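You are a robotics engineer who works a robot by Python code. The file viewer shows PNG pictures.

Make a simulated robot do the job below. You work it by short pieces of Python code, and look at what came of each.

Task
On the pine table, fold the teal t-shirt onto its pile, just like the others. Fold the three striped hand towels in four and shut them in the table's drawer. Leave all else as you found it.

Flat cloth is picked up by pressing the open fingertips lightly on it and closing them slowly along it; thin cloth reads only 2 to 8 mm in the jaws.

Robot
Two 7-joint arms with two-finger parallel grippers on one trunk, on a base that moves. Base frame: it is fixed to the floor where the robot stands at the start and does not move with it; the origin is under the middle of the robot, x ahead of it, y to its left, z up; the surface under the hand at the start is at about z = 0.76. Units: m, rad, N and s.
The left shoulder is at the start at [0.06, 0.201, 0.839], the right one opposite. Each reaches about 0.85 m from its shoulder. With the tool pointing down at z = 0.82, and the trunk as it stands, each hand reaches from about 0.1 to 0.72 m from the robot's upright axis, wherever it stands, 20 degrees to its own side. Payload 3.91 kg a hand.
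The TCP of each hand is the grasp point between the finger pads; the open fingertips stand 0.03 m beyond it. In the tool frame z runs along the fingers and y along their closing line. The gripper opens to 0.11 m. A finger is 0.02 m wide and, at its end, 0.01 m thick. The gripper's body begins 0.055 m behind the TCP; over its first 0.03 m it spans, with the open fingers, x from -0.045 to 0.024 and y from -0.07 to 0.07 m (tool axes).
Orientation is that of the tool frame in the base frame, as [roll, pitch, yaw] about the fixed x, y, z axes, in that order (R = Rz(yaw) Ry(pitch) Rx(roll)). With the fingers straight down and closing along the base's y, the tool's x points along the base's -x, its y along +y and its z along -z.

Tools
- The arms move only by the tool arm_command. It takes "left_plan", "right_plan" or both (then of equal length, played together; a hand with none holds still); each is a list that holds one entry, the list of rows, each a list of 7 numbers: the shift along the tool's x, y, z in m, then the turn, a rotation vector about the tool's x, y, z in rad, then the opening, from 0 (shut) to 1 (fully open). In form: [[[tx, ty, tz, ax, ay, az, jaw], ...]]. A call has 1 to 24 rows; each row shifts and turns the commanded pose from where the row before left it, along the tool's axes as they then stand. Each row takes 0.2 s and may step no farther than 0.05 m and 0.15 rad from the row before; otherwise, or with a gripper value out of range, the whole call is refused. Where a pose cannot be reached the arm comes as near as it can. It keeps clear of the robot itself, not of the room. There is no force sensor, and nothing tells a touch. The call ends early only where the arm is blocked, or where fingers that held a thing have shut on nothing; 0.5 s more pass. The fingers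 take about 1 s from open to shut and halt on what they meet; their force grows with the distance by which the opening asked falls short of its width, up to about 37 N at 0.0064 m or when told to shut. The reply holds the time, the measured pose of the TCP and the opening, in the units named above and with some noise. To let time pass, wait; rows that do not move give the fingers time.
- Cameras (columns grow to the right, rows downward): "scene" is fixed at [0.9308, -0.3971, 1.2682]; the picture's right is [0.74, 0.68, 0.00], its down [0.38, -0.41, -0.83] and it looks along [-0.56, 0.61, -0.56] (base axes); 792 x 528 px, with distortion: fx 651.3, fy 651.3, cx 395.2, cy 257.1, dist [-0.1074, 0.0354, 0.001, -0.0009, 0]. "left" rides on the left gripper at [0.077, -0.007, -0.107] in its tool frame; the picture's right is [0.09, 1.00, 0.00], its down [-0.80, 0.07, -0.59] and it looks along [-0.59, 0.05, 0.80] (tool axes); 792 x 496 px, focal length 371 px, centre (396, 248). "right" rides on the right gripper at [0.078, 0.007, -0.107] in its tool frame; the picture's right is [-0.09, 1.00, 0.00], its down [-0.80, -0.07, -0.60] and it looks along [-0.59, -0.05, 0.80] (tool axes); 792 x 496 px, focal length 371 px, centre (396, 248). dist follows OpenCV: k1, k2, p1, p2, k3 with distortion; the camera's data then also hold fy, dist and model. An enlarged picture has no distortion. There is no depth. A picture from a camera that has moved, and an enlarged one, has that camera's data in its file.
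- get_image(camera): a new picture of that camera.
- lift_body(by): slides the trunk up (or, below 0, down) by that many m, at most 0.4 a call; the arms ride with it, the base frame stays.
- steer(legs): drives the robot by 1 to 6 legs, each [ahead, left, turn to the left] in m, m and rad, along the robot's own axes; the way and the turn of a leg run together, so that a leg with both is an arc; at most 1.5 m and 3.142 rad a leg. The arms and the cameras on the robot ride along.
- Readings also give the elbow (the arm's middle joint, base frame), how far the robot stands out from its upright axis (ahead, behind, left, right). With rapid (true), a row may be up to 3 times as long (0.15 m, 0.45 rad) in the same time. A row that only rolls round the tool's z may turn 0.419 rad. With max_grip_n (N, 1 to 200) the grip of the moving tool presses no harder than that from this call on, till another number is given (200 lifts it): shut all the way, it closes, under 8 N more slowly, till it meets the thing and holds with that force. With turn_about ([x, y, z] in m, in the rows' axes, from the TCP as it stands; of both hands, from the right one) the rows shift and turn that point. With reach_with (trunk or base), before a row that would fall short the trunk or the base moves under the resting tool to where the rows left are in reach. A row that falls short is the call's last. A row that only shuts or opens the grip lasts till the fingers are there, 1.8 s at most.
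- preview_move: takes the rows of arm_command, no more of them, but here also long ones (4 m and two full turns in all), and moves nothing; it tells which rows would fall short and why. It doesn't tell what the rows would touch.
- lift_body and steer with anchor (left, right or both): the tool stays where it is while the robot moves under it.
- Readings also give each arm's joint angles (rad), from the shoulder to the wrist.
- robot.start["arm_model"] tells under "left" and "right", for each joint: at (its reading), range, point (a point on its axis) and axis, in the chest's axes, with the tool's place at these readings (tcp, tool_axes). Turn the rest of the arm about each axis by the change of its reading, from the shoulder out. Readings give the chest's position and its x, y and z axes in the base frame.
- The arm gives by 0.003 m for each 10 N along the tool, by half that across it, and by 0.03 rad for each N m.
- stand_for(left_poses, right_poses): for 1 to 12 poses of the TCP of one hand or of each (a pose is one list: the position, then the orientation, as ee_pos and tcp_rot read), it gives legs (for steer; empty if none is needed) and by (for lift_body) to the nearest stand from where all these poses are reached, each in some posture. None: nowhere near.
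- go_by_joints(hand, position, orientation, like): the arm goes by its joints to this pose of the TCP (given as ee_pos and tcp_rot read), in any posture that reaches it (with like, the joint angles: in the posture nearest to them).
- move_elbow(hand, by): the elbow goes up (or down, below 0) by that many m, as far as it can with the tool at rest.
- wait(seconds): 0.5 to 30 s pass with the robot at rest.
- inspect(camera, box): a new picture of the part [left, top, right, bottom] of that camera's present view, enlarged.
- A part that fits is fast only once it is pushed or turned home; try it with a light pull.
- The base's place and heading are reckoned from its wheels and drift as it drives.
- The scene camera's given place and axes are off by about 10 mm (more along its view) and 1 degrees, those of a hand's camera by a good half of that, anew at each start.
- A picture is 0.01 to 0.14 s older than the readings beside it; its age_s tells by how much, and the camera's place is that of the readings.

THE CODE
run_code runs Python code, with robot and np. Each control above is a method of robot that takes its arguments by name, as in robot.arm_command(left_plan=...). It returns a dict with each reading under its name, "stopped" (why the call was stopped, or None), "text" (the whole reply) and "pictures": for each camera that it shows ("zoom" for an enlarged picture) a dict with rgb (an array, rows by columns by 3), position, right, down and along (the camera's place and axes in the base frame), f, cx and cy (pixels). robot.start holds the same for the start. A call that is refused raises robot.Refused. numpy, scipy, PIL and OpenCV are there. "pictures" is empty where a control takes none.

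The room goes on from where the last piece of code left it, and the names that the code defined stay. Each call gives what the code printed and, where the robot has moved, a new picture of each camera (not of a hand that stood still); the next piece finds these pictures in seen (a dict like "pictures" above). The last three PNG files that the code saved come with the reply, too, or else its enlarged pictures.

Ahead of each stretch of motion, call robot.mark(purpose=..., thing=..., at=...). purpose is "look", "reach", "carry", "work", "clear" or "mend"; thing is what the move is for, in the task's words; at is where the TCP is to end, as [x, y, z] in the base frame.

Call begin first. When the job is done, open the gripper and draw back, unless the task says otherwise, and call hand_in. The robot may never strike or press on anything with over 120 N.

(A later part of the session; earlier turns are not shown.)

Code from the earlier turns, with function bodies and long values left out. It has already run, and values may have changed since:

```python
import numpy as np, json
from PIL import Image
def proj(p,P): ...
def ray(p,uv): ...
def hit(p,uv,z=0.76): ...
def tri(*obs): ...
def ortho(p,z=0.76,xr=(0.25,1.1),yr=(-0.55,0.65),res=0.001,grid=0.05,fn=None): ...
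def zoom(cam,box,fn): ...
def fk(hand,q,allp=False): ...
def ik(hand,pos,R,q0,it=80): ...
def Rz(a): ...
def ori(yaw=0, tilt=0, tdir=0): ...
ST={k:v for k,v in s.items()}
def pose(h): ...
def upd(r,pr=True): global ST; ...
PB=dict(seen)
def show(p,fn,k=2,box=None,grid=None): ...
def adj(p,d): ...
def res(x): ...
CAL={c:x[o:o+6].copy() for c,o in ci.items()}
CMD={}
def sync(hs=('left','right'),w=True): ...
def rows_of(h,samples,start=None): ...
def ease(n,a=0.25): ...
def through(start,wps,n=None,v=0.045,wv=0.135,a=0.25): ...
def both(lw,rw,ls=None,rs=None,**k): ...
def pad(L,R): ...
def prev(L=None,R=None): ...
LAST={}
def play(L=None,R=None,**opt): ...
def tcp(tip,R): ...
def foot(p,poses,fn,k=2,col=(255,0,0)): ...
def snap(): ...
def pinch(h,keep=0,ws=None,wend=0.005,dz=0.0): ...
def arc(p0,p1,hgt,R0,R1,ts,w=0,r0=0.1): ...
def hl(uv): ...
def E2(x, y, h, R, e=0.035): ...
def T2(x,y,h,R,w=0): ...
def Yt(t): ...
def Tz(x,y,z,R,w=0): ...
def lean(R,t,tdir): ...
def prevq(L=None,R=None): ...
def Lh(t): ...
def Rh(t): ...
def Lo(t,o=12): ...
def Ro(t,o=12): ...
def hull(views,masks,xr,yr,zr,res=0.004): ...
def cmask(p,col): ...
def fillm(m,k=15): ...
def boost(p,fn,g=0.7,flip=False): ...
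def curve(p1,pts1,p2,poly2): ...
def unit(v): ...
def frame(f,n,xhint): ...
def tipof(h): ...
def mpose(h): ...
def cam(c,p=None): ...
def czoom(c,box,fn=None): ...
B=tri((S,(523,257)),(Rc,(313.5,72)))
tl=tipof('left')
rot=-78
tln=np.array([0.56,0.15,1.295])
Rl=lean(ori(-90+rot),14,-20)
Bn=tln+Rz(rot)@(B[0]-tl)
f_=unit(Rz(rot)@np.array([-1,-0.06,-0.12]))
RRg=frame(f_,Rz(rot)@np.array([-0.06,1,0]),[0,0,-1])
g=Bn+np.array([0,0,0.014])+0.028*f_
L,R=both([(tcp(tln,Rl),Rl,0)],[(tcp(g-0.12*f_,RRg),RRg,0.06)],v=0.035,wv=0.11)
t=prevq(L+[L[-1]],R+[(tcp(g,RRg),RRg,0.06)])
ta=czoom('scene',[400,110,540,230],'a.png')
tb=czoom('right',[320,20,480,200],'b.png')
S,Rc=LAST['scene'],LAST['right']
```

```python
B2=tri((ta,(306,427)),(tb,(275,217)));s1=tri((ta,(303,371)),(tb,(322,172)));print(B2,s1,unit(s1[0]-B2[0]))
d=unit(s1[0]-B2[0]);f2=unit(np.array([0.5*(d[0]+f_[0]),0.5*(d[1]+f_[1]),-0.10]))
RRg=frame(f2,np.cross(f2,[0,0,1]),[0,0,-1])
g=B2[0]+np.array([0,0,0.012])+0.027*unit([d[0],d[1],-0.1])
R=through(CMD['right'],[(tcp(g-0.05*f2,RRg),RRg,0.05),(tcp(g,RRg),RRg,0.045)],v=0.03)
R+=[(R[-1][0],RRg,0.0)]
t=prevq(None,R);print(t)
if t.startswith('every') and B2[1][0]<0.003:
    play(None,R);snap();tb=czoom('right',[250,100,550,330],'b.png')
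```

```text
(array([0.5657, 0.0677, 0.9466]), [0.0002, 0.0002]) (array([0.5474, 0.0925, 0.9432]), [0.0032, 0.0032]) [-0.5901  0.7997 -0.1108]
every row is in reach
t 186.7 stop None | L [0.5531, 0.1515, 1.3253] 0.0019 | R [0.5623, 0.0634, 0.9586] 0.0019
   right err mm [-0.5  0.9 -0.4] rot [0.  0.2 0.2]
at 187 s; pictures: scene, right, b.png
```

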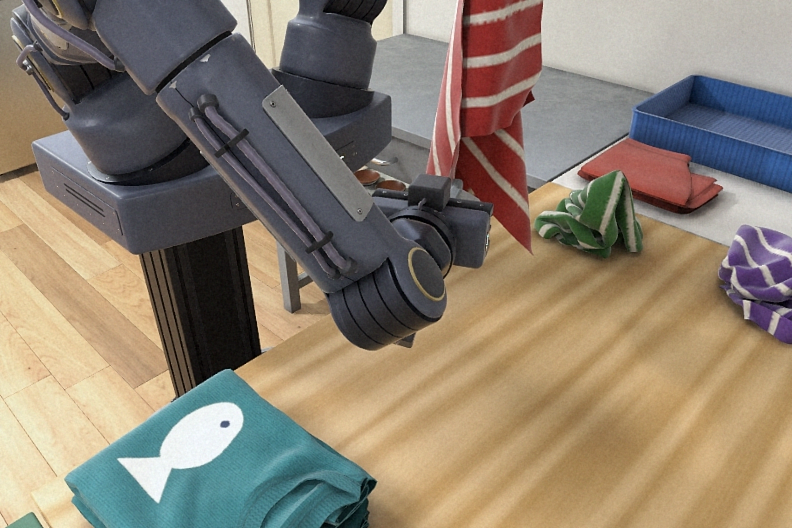

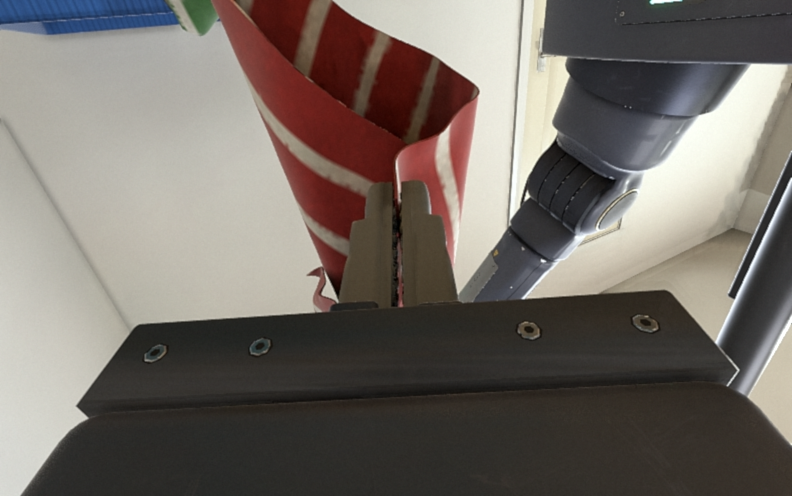

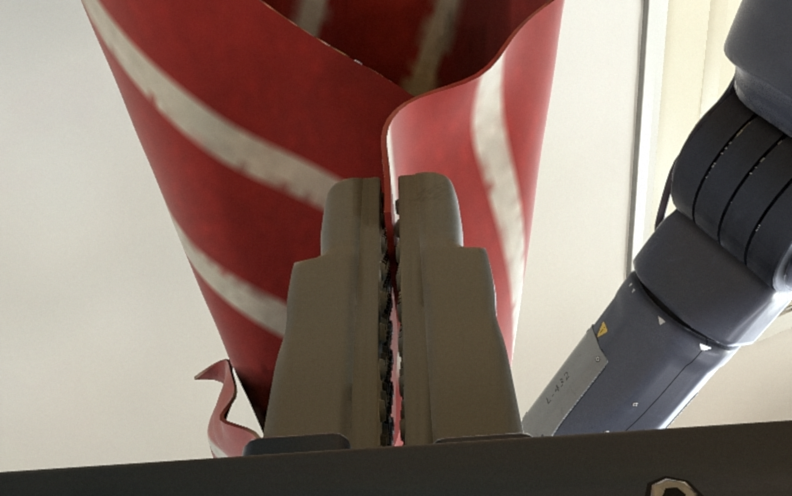

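```python
print(tipof('left'),tipof('right'),np.linalg.norm(tipof('left')-tipof('right')))
L,R=both([Tz(0.555,0.215,1.22,lean(ori(-130,4,-90),7,-10)),Tz(0.55,0.265,1.08,Lo(0,11))],[Tz(0.55,-0.005,0.995,ori(100,48,100)),Tz(0.55,-0.068,1.08,Ro(0,9))],v=0.035,wv=0.11)
print(np.round([np.linalg.norm(l[0]+0.03*l[1][:,2]-r[0]-0.03*r[1][:,2]) for l,r in zip(L,R)],3))
t=prevq(L,R);print(t)
if t.startswith('every'):
    robot.mark(purpose='work',thing='red striped hand towel, spread it',at=L[-1][0].tolist())
    play(L,R);snap()
```

```text
[0.56  0.15  1.295] [0.5498 0.0893 0.9559] 0.3446051949792984
[0.342 0.339 0.333 0.328 0.323 0.319 0.315 0.312 0.31  0.309 0.311 0.315
 0.322 0.329 0.333]
every row is in reach
t 191.3 stop None | L [0.5503, 0.2703, 1.1103] 0.0019 | R [0.5491, -0.0722, 1.1089] 0.0019
   left err mm [ 0.3 -0.4  0.9] rot [-0.  -0.1 -0.2]
   right err mm [-0.9  0.5 -0.7] rot [-0.1 -0.1  0.1]
at 192 s; pictures: scene, right, left
```

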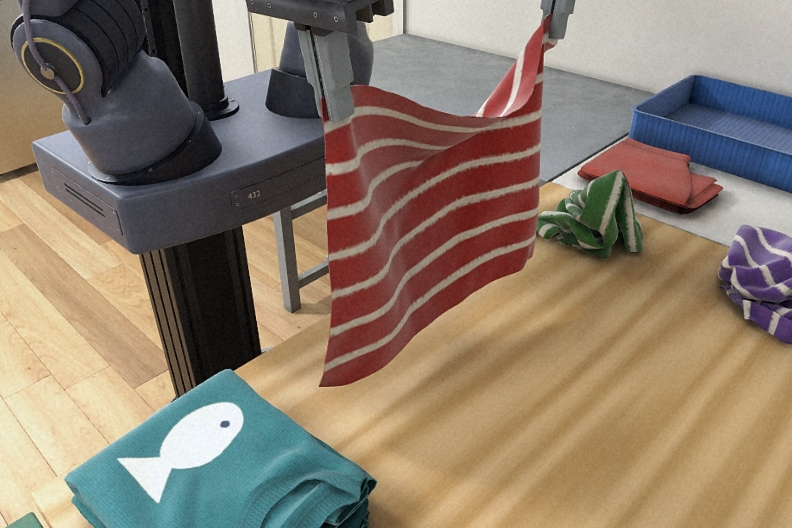

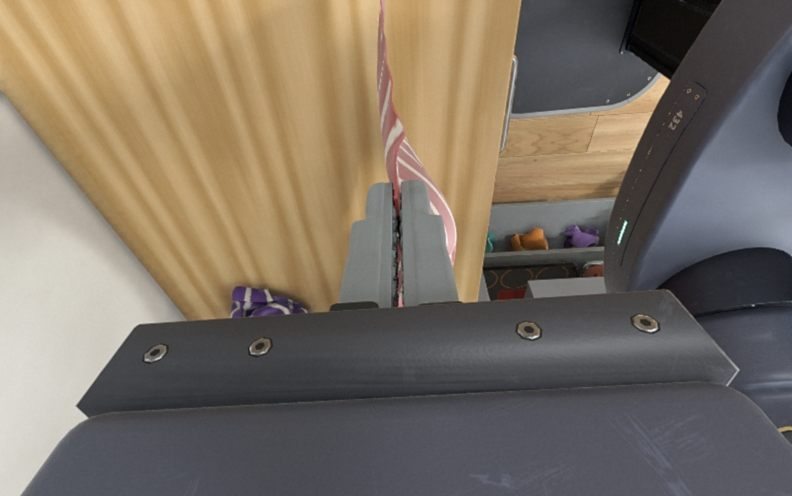

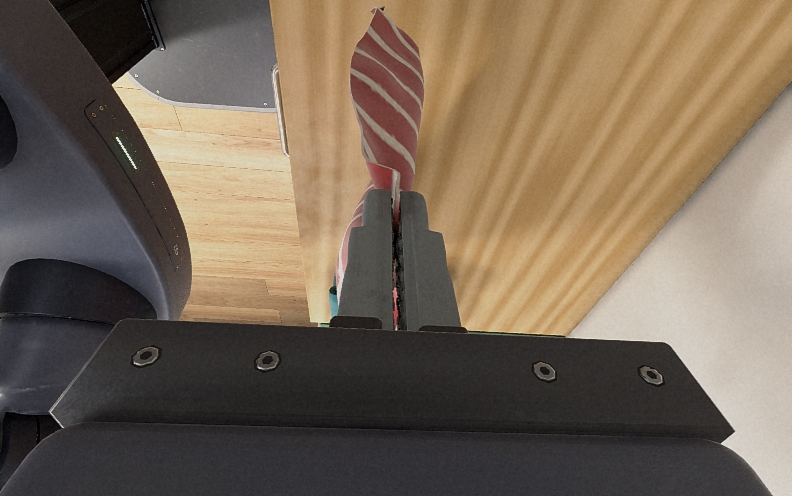

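```python
L,R=both([Tz(0.55,0.279,1.07,Lo(0,16))],[Tz(0.55,-0.079,1.07,Ro(0,9))],n=3)
play(L,R);snap();ta=czoom('scene',[290,0,590,400],'a.png')
```

```text
t 193.8 stop None | L [0.5503, 0.2873, 1.1] 0.0019 | R [0.5493, -0.0838, 1.0985] 0.0019
   left err mm [0.3 0.  1.2] rot [ 0.1 -0.1  0. ]
   right err mm [-0.7 -0.1 -1.1] rot [-0.1 -0.1  0.1]
at 195 s; pictures: scene, right, left, a.png
```

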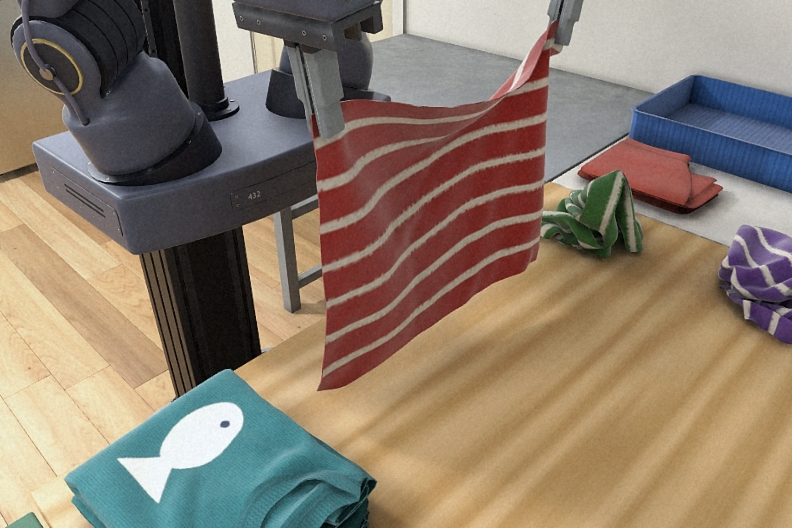

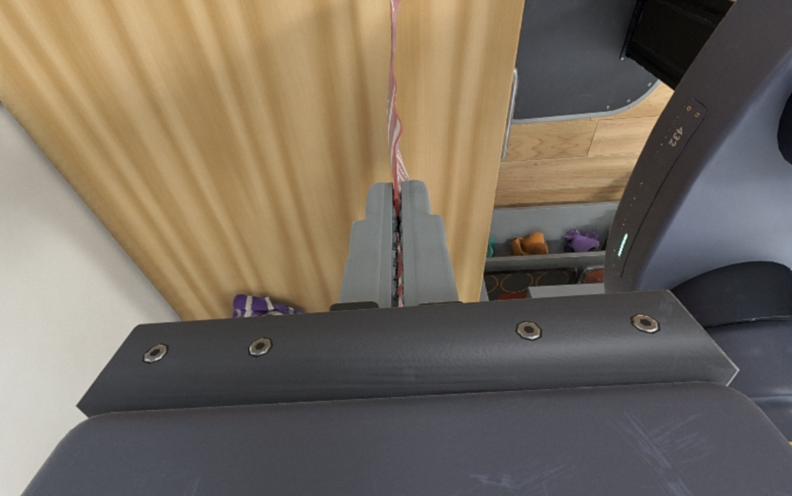

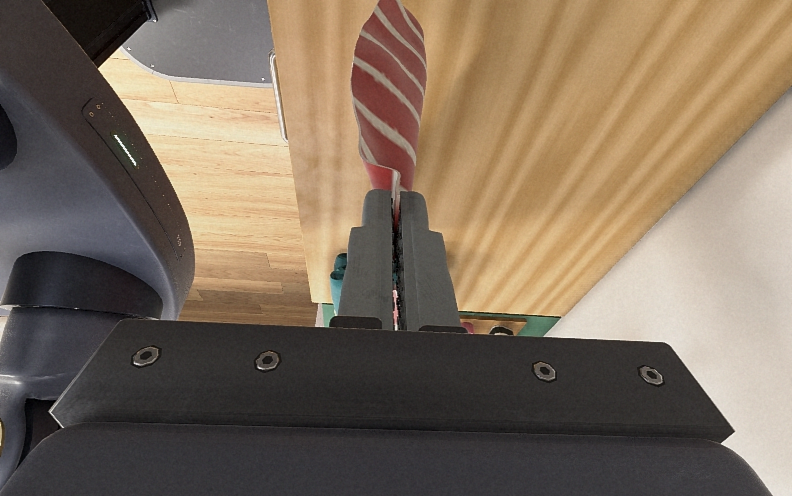

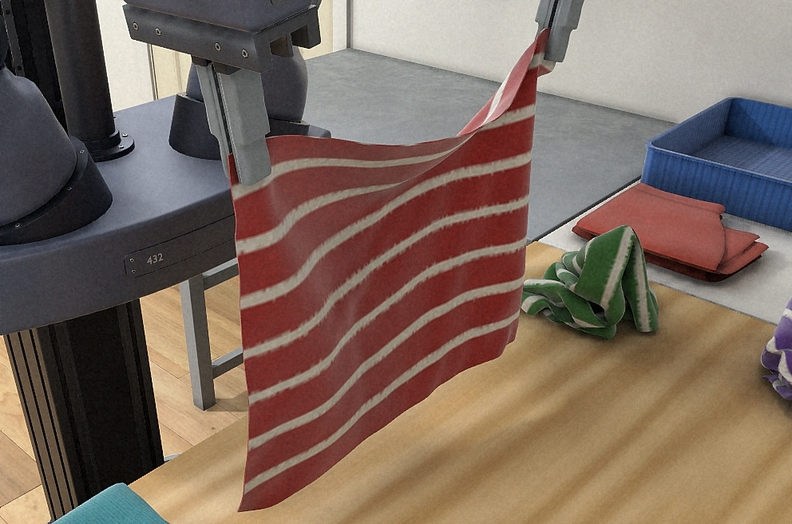

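```python
def hitx(p,uv,x):o,d=ray(p,uv);return o+d*(x-o[0])/d[0]
for uv in[(240,511),(300,470),(400,410),(503,355),(516,340),(232,160),(270,137),(350,143),(420,142),(460,136),(500,115),(520,80),(545,30)]:print(uv,hitx(ta,uv,0.55))
print(tri((ta,(516,340)),(LAST['left'],(381,0))))
```

```text
(240, 511) [ 0.55   -0.1079  0.8039]
(300, 470) [ 0.55   -0.0427  0.803 ]
(400, 410) [0.55   0.0867 0.7913]
(503, 355) [0.55   0.26   0.7662]
(516, 340) [0.55   0.2835 0.774 ]
(232, 160) [ 0.55   -0.0881  1.0829]
(270, 137) [ 0.55   -0.0563  1.0889]
(350, 143) [0.55   0.0179 1.0652]
(420, 142) [0.55   0.0974 1.0447]
(460, 136) [0.55   0.15   1.0357]
(500, 115) [0.55   0.2067 1.0393]
(520, 80) [0.55   0.2327 1.0633]
(545, 30) [0.55   0.2641 1.099 ]
(array([0.5466, 0.2652, 0.7856]), [0.0121, 0.0121])
at 195 s; pictures: none, as the robot has not moved
```

```python
yl,yr=0.291,-0.091
W=[(0.47,1.06,0),(0.445,1.035,0),(0.50,1.0,-6),(0.565,0.962,-12),(0.63,0.908,-16),(0.675,0.866,-16)]
L1,R1=both([Tz(0.445,yl,1.055,Lo(0,16))],[Tz(0.445,yr,1.055,Ro(0,9))],v=0.03)
W=W[2:]
L2,R2=both([Tz(0.46,yl,1.025,Lo(-2,16))]+[Tz(x,yl,z,Lo(t,16)) for x,z,t in W],[Tz(0.46,yr,1.025,Ro(-2,9))]+[Tz(x,yr,z,Ro(t,9)) for x,z,t in W],L1[-1],R1[-1],v=0.03)
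t=prevq(L1+L2+[Tz(0.6,yl,0.82,Lo(30,16)),Tz(0.53,yl,0.775,Lo(52,16))],R1+R2+[Tz(0.6,yr,0.82,Ro(30,9)),Tz(0.53,yr,0.775,Ro(52,9))]);print(t)
if t.startswith('every'):
    robot.mark(purpose='work',thing='red striped hand towel, lay it down',at=L2[-1][0].tolist())
    play(L1+L2,R1+R2);snap()
    kt=dict(z=0.758,xr=(0.40,0.80),yr=(-0.18,0.38),res=0.0005,grid=0.02)
    ortho(LAST['scene'],fn='a.png',**kt)
```

```text
every row is in reach
t 198.9 stop None | L [0.6836, 0.2991, 0.894] 0.0019 | R [0.6819, -0.0953, 0.8932] 0.0019
   left err mm [ 0.7 -0.2  0.3] rot [-0.2 -0.1  0.1]
   right err mm [-1.3  0.4 -1.3] rot [ 0.2 -0.1  0. ]
at 199 s; pictures: scene, right, left, a.png
```

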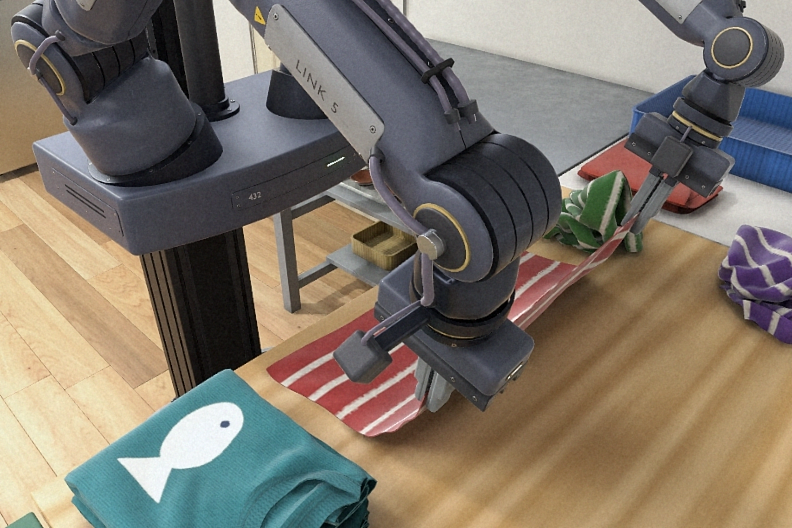

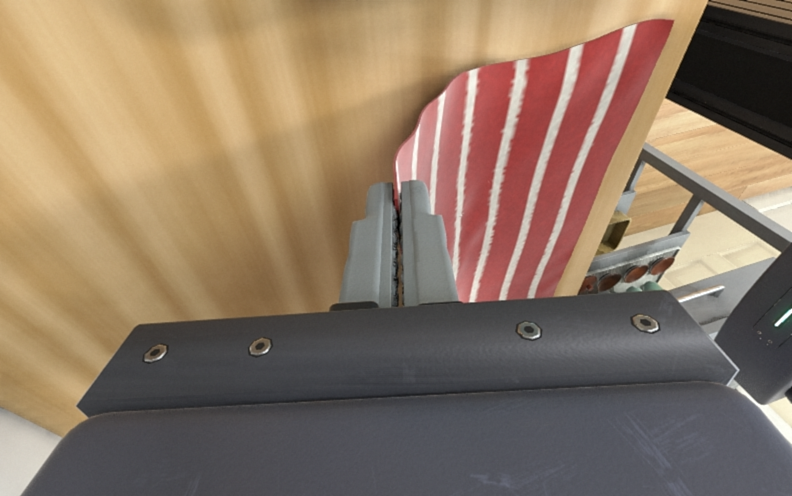

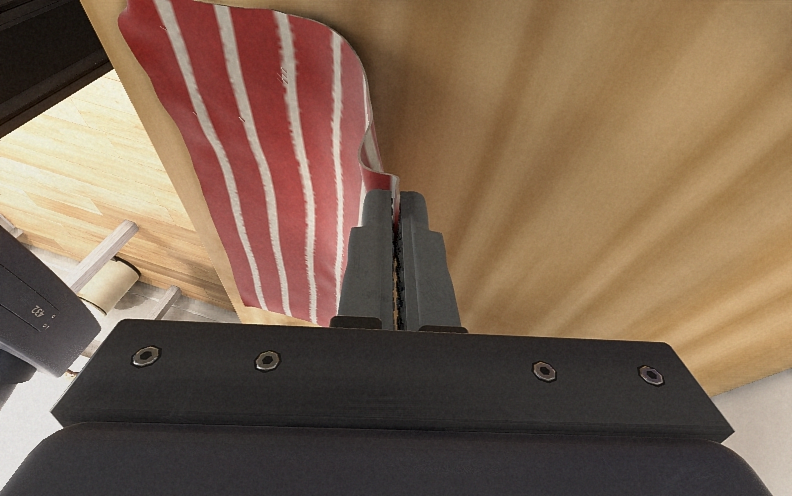

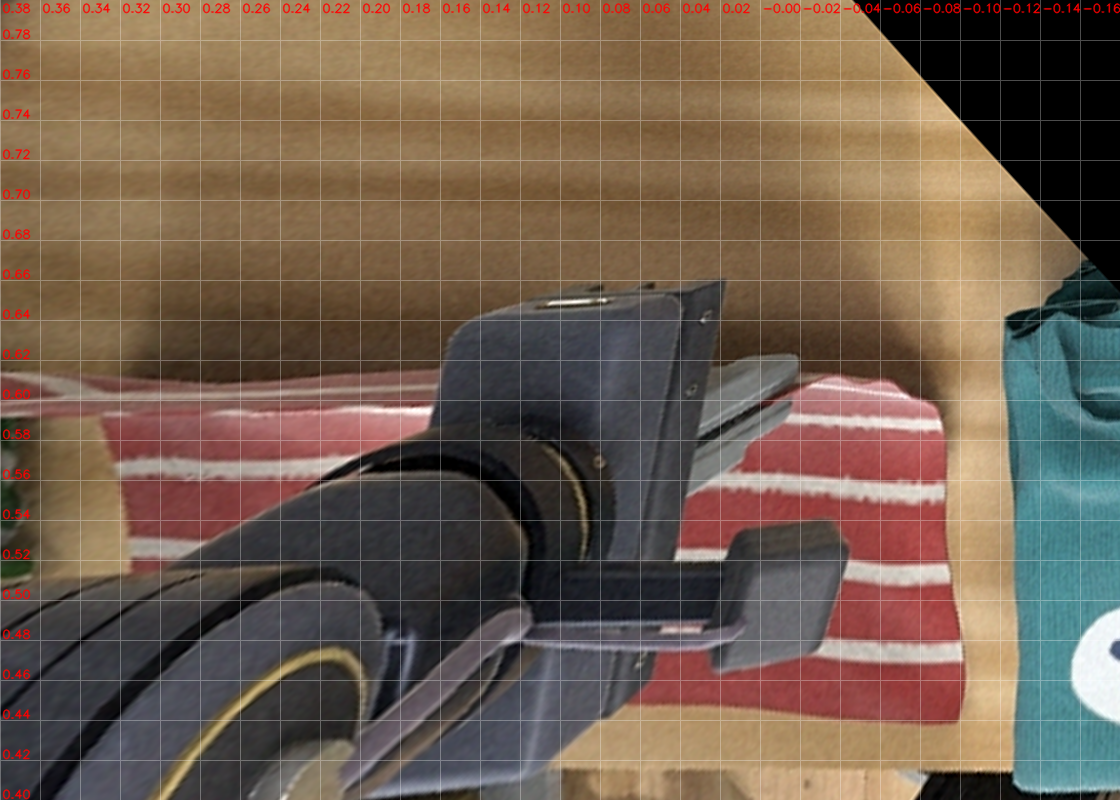

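```python
kt=dict(z=0.759,xr=(0.40,0.66),yr=(-0.18,0.38),res=0.0005,grid=0.02)
Image.fromarray(np.vstack([ortho(LAST[c],**kt) for c in('left','right')])).save('a.png')
print(hit(LAST['right'],(673,20),0.759),tri((LAST['right'],(673,20)),(LAST['scene'],(267,369))))
czoom('left',[90,0,290,130],'b.png');
```

```text
[ 0.4449 -0.1011  0.759 ] (array([ 0.4465, -0.1012,  0.7621]), [0.0015, 0.0015])
at 199 s; pictures: a.png, b.png
```

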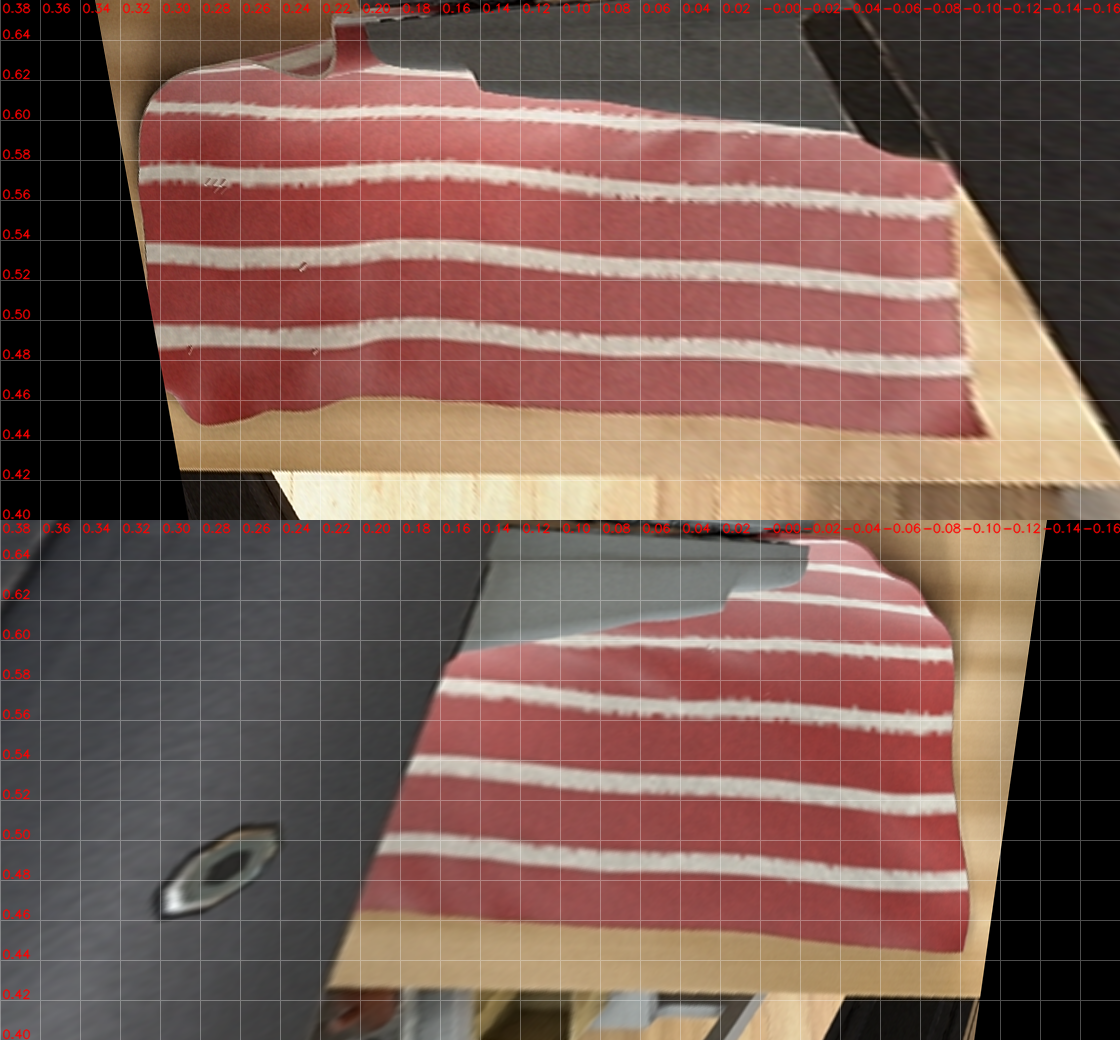

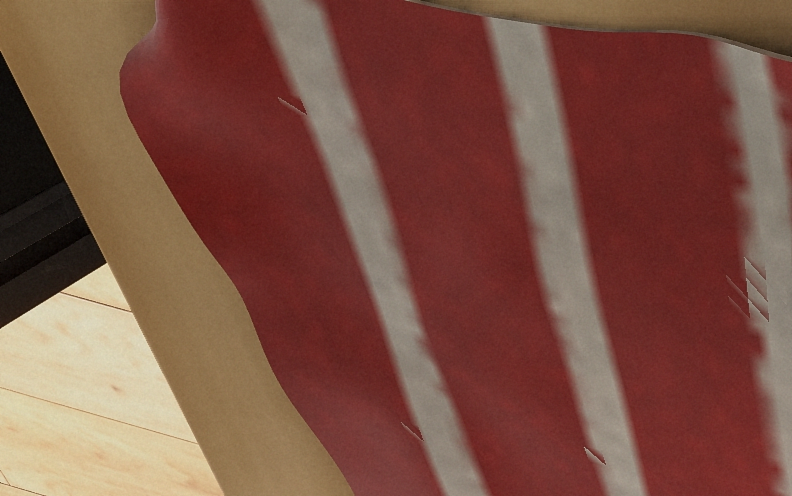

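```python
robot.mark(purpose='work',thing='red striped hand towel, first fold',at=[0.465,0.30,0.79])
L,R=both([Tz(0.665,0.292,0.838,Lo(18,16))],[Tz(0.655,-0.090,0.838,Ro(18,9))],v=0.03,wv=0.12)
play(L,R)
r=upd(robot.steer(legs=[[-0.105,0,0]]));print(r['robot x, y, heading']);sync(w=False)
L,R=both([Tz(0.525,0.292,0.805,Lo(40,16)),Tz(0.495,0.292,0.778,Lo(54,16))],[Tz(0.515,-0.090,0.805,Ro(40,9)),Tz(0.483,-0.090,0.778,Ro(54,9))],v=0.025,wv=0.12)
t=prevq(L,R);print(t)
if t.startswith('every'):
    play(L,R);snap()
    Image.fromarray(np.vstack([ortho(LAST[c],**kt) for c in('scene',)])).save('a.png')
```

```text
t 200.8 stop None | L [0.6559, 0.2999, 0.8662] 0.0019 | R [0.6458, -0.0948, 0.8661] 0.0019
   left err mm [-0.2 -0.4  0.8] rot [0.2 0.2 0. ]
   right err mm [-0.  -0.1 -0.1] rot [ 0.   0.3 -0.2]
t 202.4 stop None | L [0.5524, 0.299, 0.8663] 0.0019 | R [0.5409, -0.0953, 0.8655] 0.0019
[0.0164, 0.0913, 0.003]
every row is in reach
t 204.8 stop None | L [0.4725, 0.2993, 0.7943] 0.0019 | R [0.4603, -0.095, 0.796] 0.0019
   left err mm [ 0.8 -1.  -0.7] rot [ 0.1 -0.2 -0. ]
   right err mm [ 1.3 -0.3  0.6] rot [-0.2  0.1  0.1]
at 205 s; pictures: scene, right, left, a.png
```

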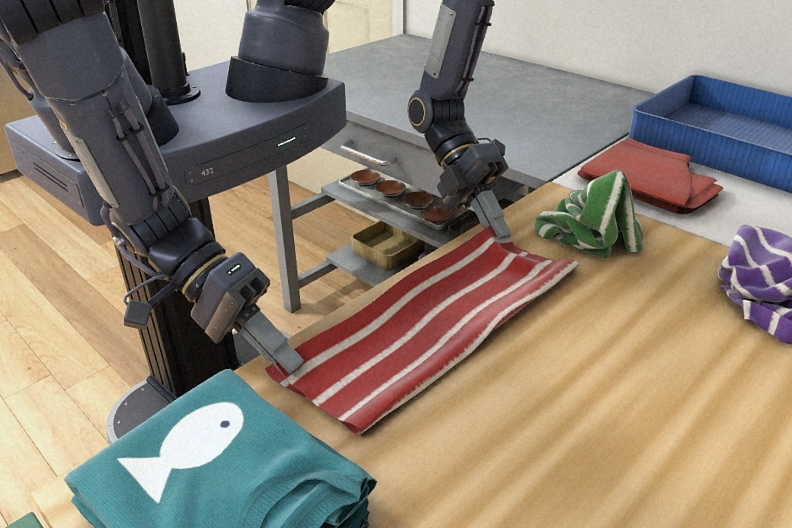

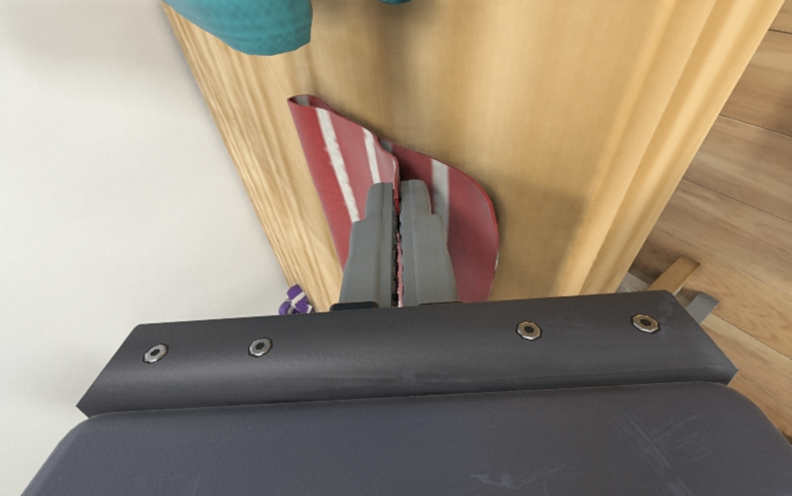

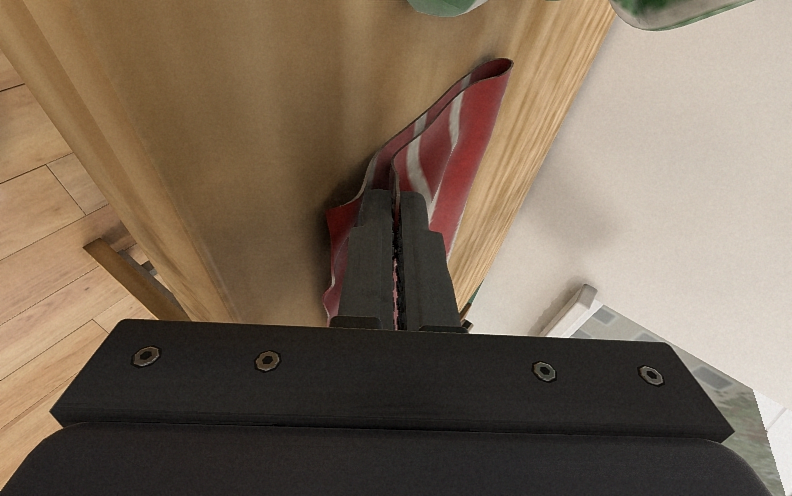

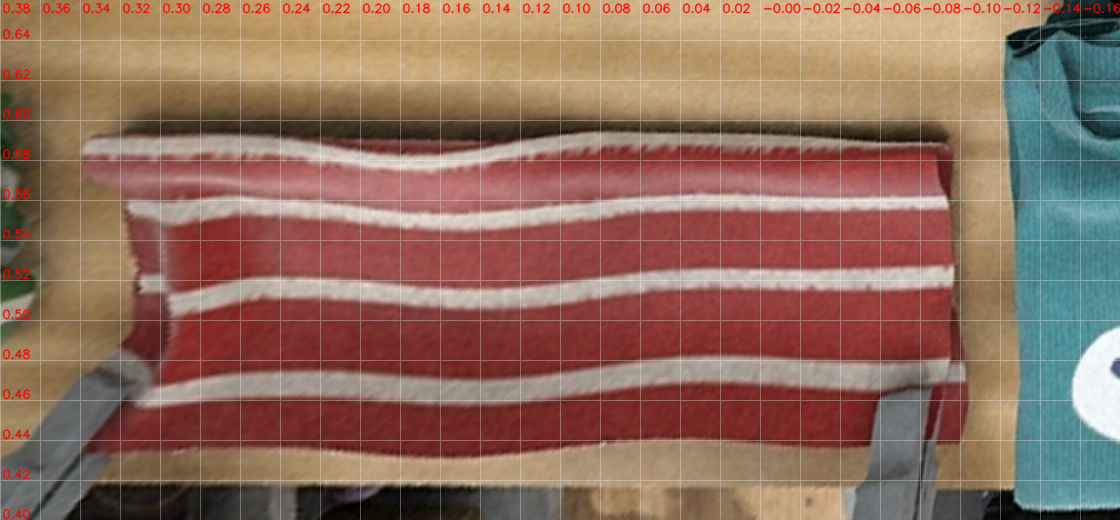

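```python
S=LAST['scene']
print([hit(adj(PB['scene'],CAL['scene']),uv,0)[:2] for uv in[(2,176),(105,143),(255,170),(291,310)]])
robot.mark(purpose='clear',thing='red striped hand towel',at=[0.42,0.30,0.88])
L=[Tz(0.497,0.292,0.783,Lo(54,16),0.02)];R=[Tz(0.485,-0.090,0.783,Ro(54,9),0.02)]
L2,R2=both([Tz(0.462,0.298,0.797,Lo(52,16),0.022),Tz(0.455,0.305,0.86,Lo(30,16),0.03)],[Tz(0.448,-0.092,0.797,Ro(52,9),0.022),Tz(0.44,-0.08,0.86,Ro(40,9),0.04)],L[-1],R[-1],v=0.03)
t=prevq(L+L2,R+R2);print(t)
if t.startswith('every'):
    play(L+L2,R+R2);snap()
    ortho(LAST['scene'],fn='a.png',**kt)
```

```text
[array([-2.246 ,  0.2825]), array([-2.2324,  0.7968]), array([-1.3792,  1.1169]), array([-0.4426,  0.5683])]
every row is in reach
t 207.2 stop None | L [0.4409, 0.3128, 0.8844] 0.0299 | R [0.4216, -0.0847, 0.8826] 0.0397
   left err mm [ 0.3 -0.5 -0.6] rot [-0.  -0.1  0.3]
   right err mm [ 0.6 -0.  -0.1] rot [ 0.1  0.2 -0. ]
at 207 s; pictures: scene, right, left, a.png
```

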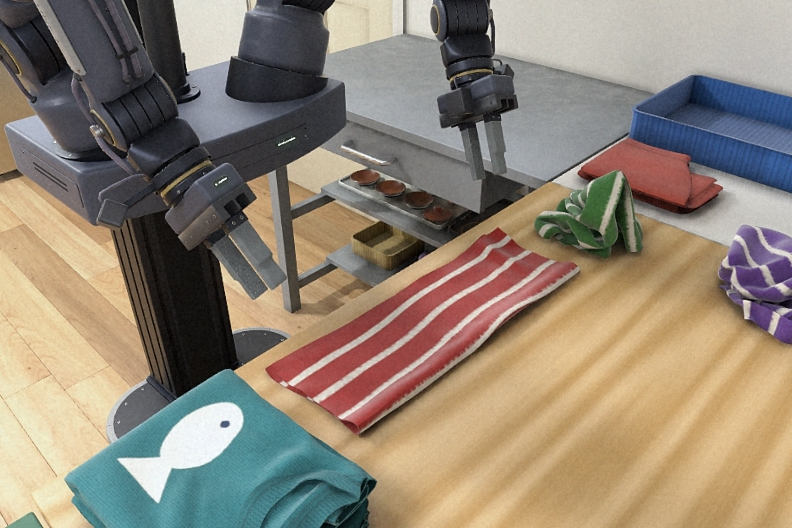

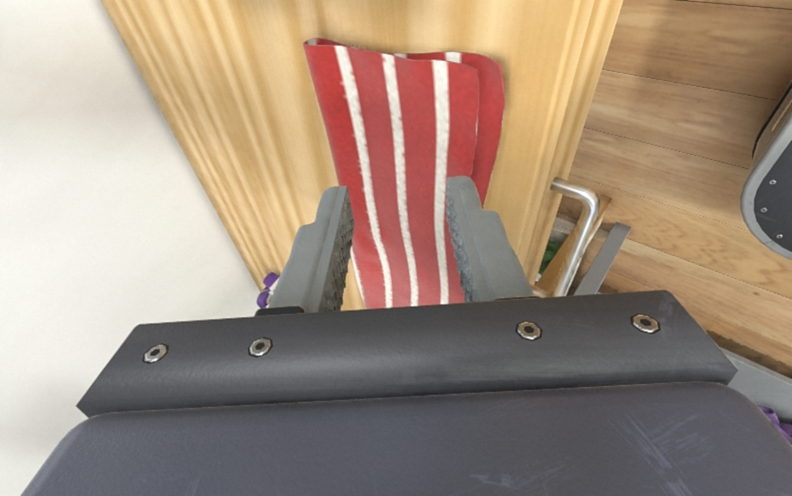

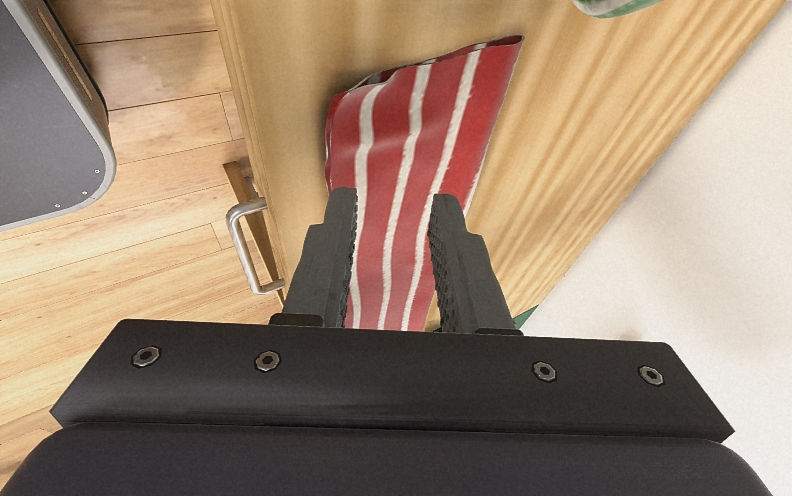

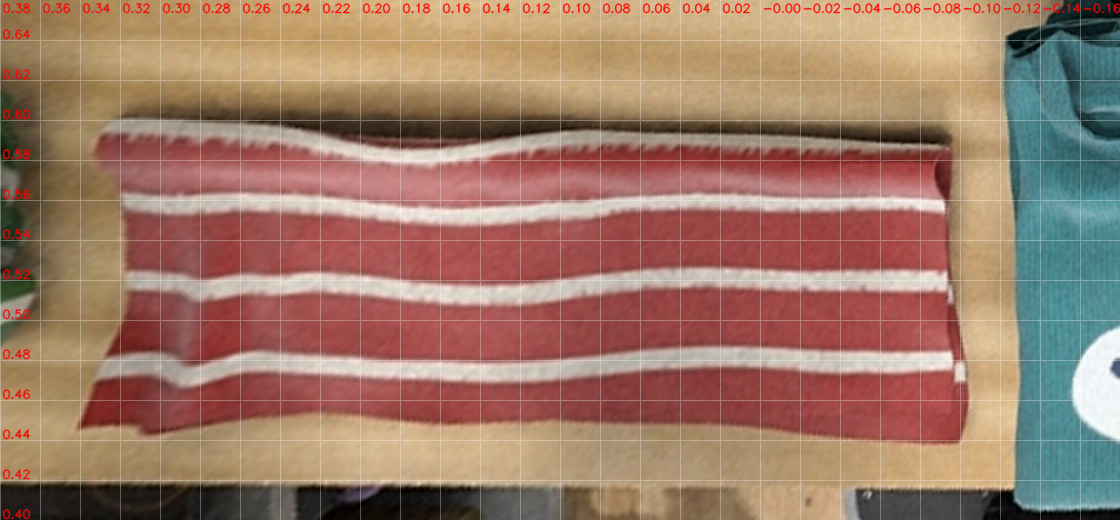

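```python
robot.mark(purpose='reach',thing='drawer of the pine table',at=[0.384,0.088,0.686])
r=upd(robot.steer(legs=[[-0.21,0,0]]));print(r['robot x, y, heading']);sync(w=False)
Rd=Ro(78,0)
R=through(CMD['right'],[Tz(0.28,0.0,0.77,Ro(60,5),0.05),Tz(0.345,0.088,0.692,Rd,0.05)])
t=prevq(None,R+[Tz(0.412,0.088,0.676,Rd,0.05),Tz(0.32,0.088,0.676,Rd,0.05)]);print(t)
if t.startswith('every'):
    play(None,R);snap()
```

```text
t 209.2 stop None | L [0.2328, 0.311, 0.8846] 0.0299 | R [0.2119, -0.0862, 0.8831] 0.0397
[-0.1935, 0.0869, 0.0]
every row is in reach
t 211.9 stop None | L [0.233, 0.3116, 0.8842] 0.0299 | R [0.3165, 0.0882, 0.6986] 0.0502
   right err mm [0.8 0.2 0.4] rot [ 0.   0.2 -0.1]
at 212 s; pictures: scene, right, left
```

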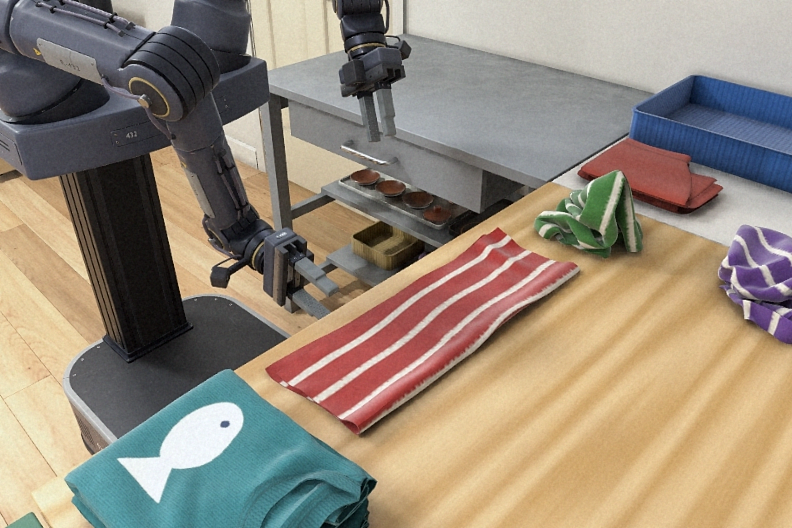

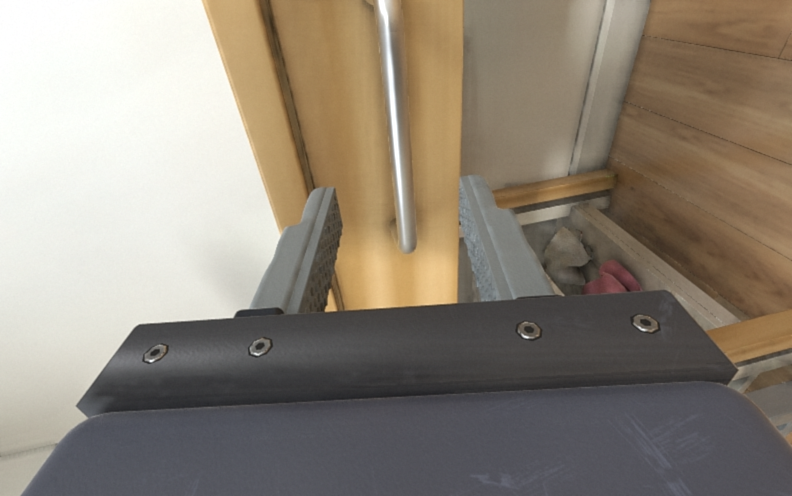

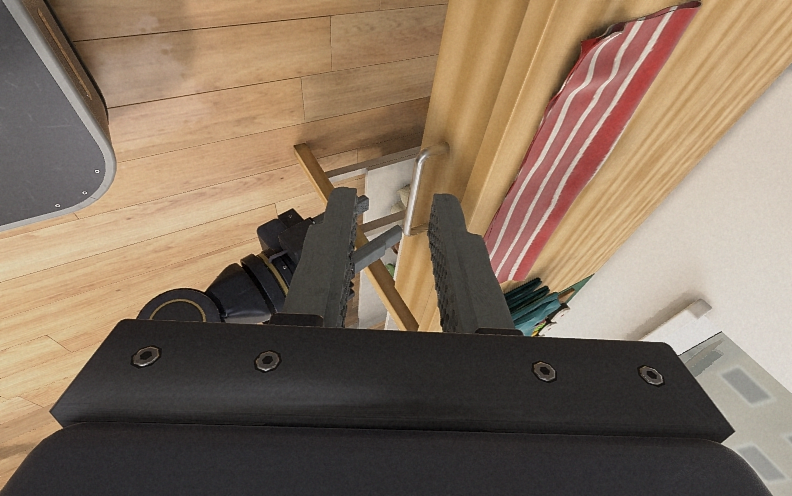

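```python
Lc,Rc=LAST['left'],LAST['right']
H1=tri((Rc,(407,243)),(Lc,(421,157)));H2=tri((Rc,(387,3)),(Lc,(408,229)));print(H1,H2)
Hc=(H1[0]+H2[0])/2;print(Hc)
if abs(Hc[0]-0.396)<0.008 and abs(Hc[2]-0.679)<0.006:
    hx,hy,hz=Hc[0],0.089,Hc[2]
    tp=np.array([hx,hy,hz])+0.017*Rd[:,2]
    R=through(CMD['right'],[(tcp(tp-0.03*Rd[:,2],Rd),Rd,0.045),(tcp(tp,Rd),Rd,0.04)],v=0.025)
    R+=[(R[-1][0],Rd,0.0)]
    play(None,R)
    robot.mark(purpose='work',thing='drawer of the pine table, pull open',at=(R[-1][0]-[0.29,0,0]).tolist())
    R=through(CMD['right'],[(CMD['right'][0]-[0.06,0,0],Rd,0.0)],v=0.015)
    play(None,R);snap()
```

```text
(array([0.3993, 0.1486, 0.6792]), [0.0022, 0.0022]) (array([0.3992, 0.0213, 0.6781]), [0.0028, 0.0028])
[0.3993 0.085  0.6786]
t 213.8 stop None | L [0.233, 0.3116, 0.8843] 0.0299 | R [0.3877, 0.0889, 0.6819] 0.0118
   right err mm [ 1.1 -0.1  0.6] rot [-0.1  0.1 -0.2]
t 215.2 stop None | L [0.2333, 0.312, 0.8841] 0.0299 | R [0.3349, 0.0901, 0.6818] 0.0118
   right err mm [8.3 1.1 0.5] rot [-0.  -0.1 -0.2]
at 215 s; pictures: scene, right
```

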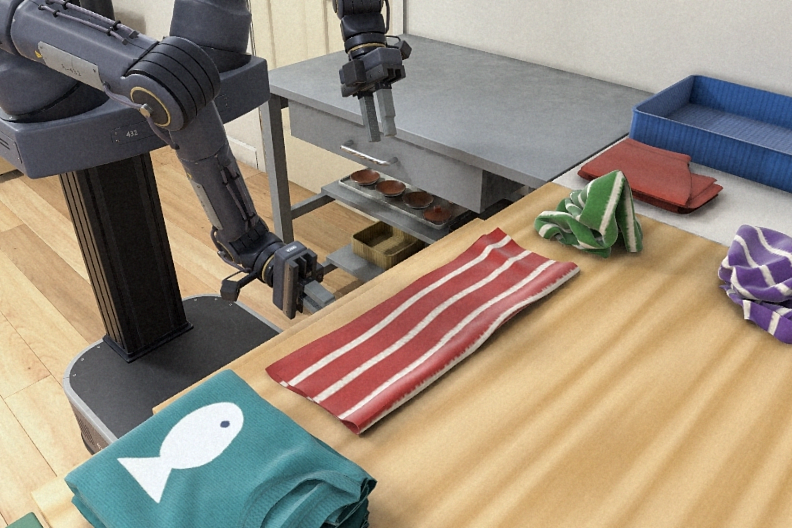

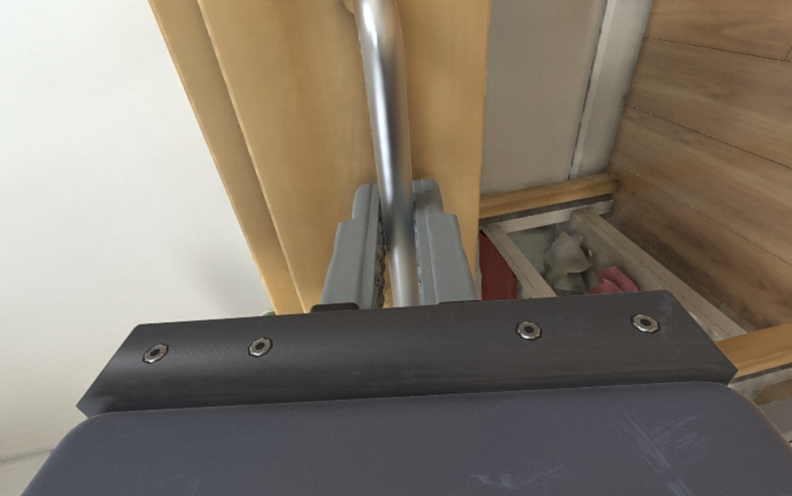

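```python
snap()
print({k:v for k,v in ST.items() if k not in ('pictures','text')})
from PIL import Image
for c in ['scene','left','right']:
    Image.fromarray(LAST[c]['rgb']).save(f'/tmp/{c}.png')
```

```text
{'stopped': None, 'time': 215.2, 'left_ee_pos': [0.2333, 0.312, 0.8841], 'left_tcp_rot': [2.599, 0.243, 1.429], 'left_gripper_width': 0.0299, 'left_joint angles': [0.086, 0.585, -0.276, 2.269, -0.927, -0.328, -1.049], 'left_elbow': [0.056, 0.401, 1.357], 'right_ee_pos': [0.3349, 0.0901, 0.6818], 'right_tcp_rot': [-1.779, 0.0, -1.574], 'right_gripper_width': 0.0118, 'right_joint angles': [-0.216, 1.908, 0.019, 1.395, 0.284, -1.539, -1.897], 'right_elbow': [0.182, -0.011, 1.017], 'trunk travel left (down, up)': [-0.541, 0.049], 'robot x, y, heading': [-0.1936, 0.0869, 0.0], 'stands out': [0.56, 0.29, 0.38, 0.29], 'chest position': [-0.186, 0.0889, 1.0979], 'chest axes': [[1.0, 0.0006, -0.0034], [-0.0006, 1.0, -0.0013], [0.0034, 0.0013, 1.0]], 'arm_model': {'left': {'at': [-0.03456, 0.39759, -0.09791, 1.22016, -0.31206, 1.50744, -0.03875], 'range': [[-2.25147, 2.25147], [-1.46608, 2.05949], [-2.56563, 2.56563], [0.03491, 2.6529], [-2.86234, 2.86234], [-2.00713, 2.00713], [-3.00197, 3.00197]], 'point': [[0.0588, 0.146, -0.1508], [0.0585, 0.2011, 0.0004], [0.0976, 0.2319, 0.0888], [0.1888, 0.3037, 0.295], [0.2883, 0.3075, 0.2889], [0.5, 0.3157, 0.2761], [0.5002, 0.3157, 0.2061]], 'axis': [[-0.0017, 0.3426, 0.9395], [0.0351, 0.9389, -0.3423], [-0.3854, -0.3033, -0.8715], [-0.0553, 0.9503, -0.3063], [-0.9974, -0.0385, 0.0604], [-0.0386, 0.9993, 0.0001], [-0.003, -0.0002, 1.0]], 'slides': [False, False, False, False, False, False, False], 'tcp': [0.5006, 0.3157, 0.0711], 'tool_axes': [[-1.0, 0.0001, -0.003], [0.0001, 1.0, 0.0002], [0.003, 0.0002, -1.0]]}, 'right': {'at':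 [-0.36826, 0.26791, 0.0754, 1.4755, -0.33563, 1.55474, 0.47456], 'range': [[-2.25147, 2.25147], [-1.46608, 2.05949], [-2.56563, 2.56563], [0.03491, 2.6529], [-2.86234, 2.86234], [-2.00713, 2.00713], [-3.00197, 3.00197]], 'point': [[0.0588, -0.1464, -0.1509], [0.0585, -0.2017, 0.0003], [0.0834, -0.2262, 0.0955], [0.1414, -0.2833, 0.3176], [0.2302, -0.2377, 0.3162], [0.419, -0.1408, 0.3133], [0.4192, -0.1408, 0.2433]], 'axis': [[0.0017, 0.3432, -0.9393], [-0.3605, 0.8763, 0.3196], [0.2453, -0.2415, 0.9389], [-0.4273, 0.8424, 0.3283], [0.8896, 0.4566, -0.0138], [-0.4566, 0.8897, -0.0011], [0.0026, 0.0001, -1.0]], 'slides': [False, False, False, False, False, False, False], 'tcp': [0.4195, -0.1408, 0.1083], 'tool_axes': [[-1.0, 0.0003, -0.0026], [0.0003, 1.0, 0.0001], [0.0026, 0.0001, -1.0]]}}, "left joints allow a turn about the tool's z of": [3.142, -6.283], "right joints allow a turn about the tool's z of": [5.411, -1.571]}
at 215 s; pictures: scene.png, left.png, right.png
```

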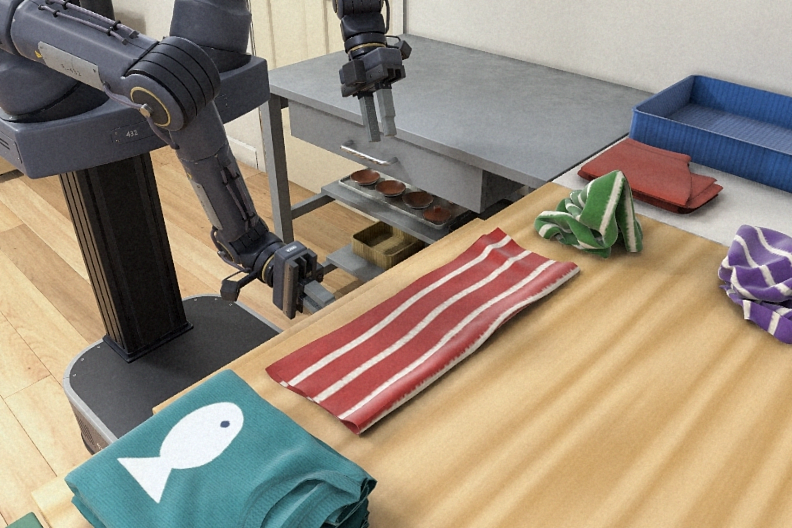

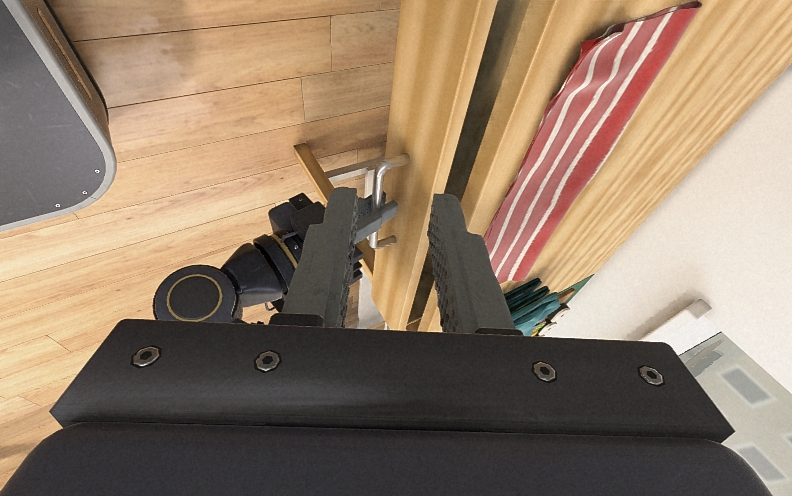

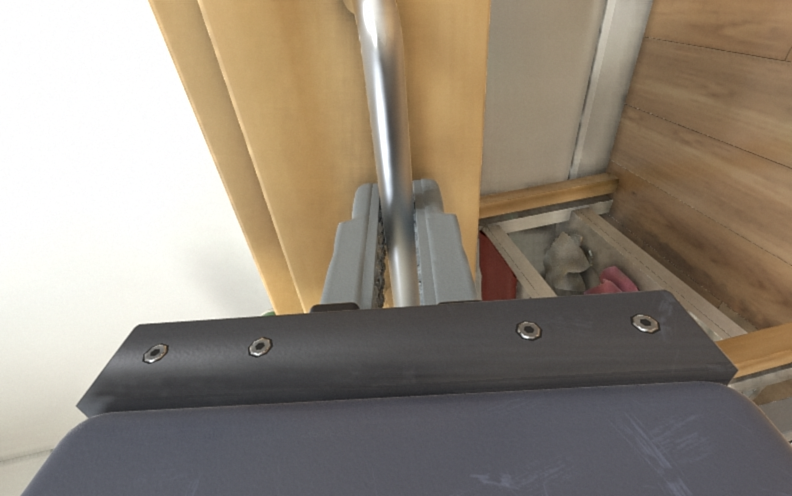

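```python
p,R,w=CMD['right'];print(CMD['right'])
S=through(CMD['right'],[(p+np.array([-0.24,0,0]),R,0)],v=0.02)
print(len(S));print(prevq(None,S))
```

```text
(array([0.3266, 0.089 , 0.6813]), array([[-0.    , -0.2079,  0.9781],
       [-1.    ,  0.    ,  0.    ],
       [-0.    , -0.9781, -0.2079]]), 0.0)
14
right hand would fall short: row 9, 10, 11, 12, 13, 14 (row 9: joint 2 at its end (1 is at the shoulder); short by 0.014 m and 0.0 rad; the last pose is in reach with the trunk moved by -0.3 m; with reach_with the robot looks for a place from which the rows are in reach)
at 215 s; pictures: scene
```

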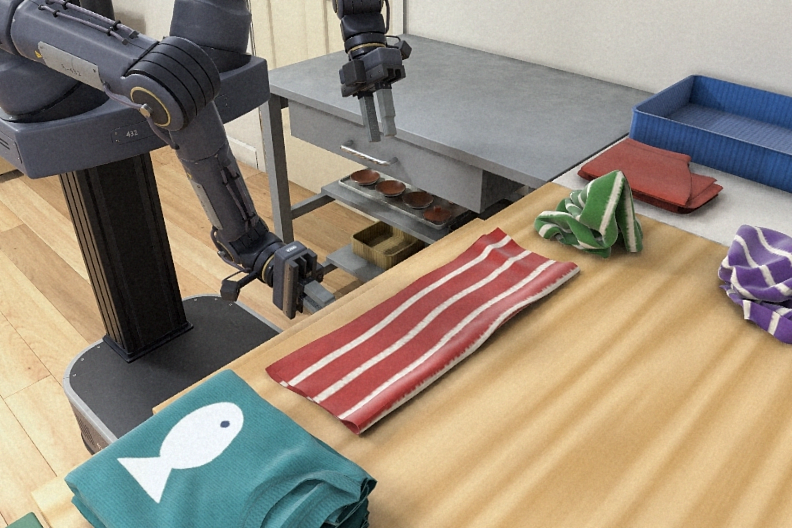

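```python
robot.mark(purpose='work',thing="table's drawer",at=[0.205,0.089,0.681])
r=upd(robot.steer(legs=[[-0.13,0,0]]));print(r['stopped'],ST['robot x, y, heading'],ST['right_ee_pos'],ST['right_tcp_rot'],ST['right_gripper_width'])
snap()
```

```text
t 216.8 stop None | L [0.1037, 0.3126, 0.8841] 0.0299 | R [0.2015, 0.0933, 0.6818] 0.0118
None [-0.32, 0.0887, -0.0] [0.2015, 0.0933, 0.6818] [-1.777, 0.003, -1.569] 0.0118
at 217 s; pictures: scene, right, left
```

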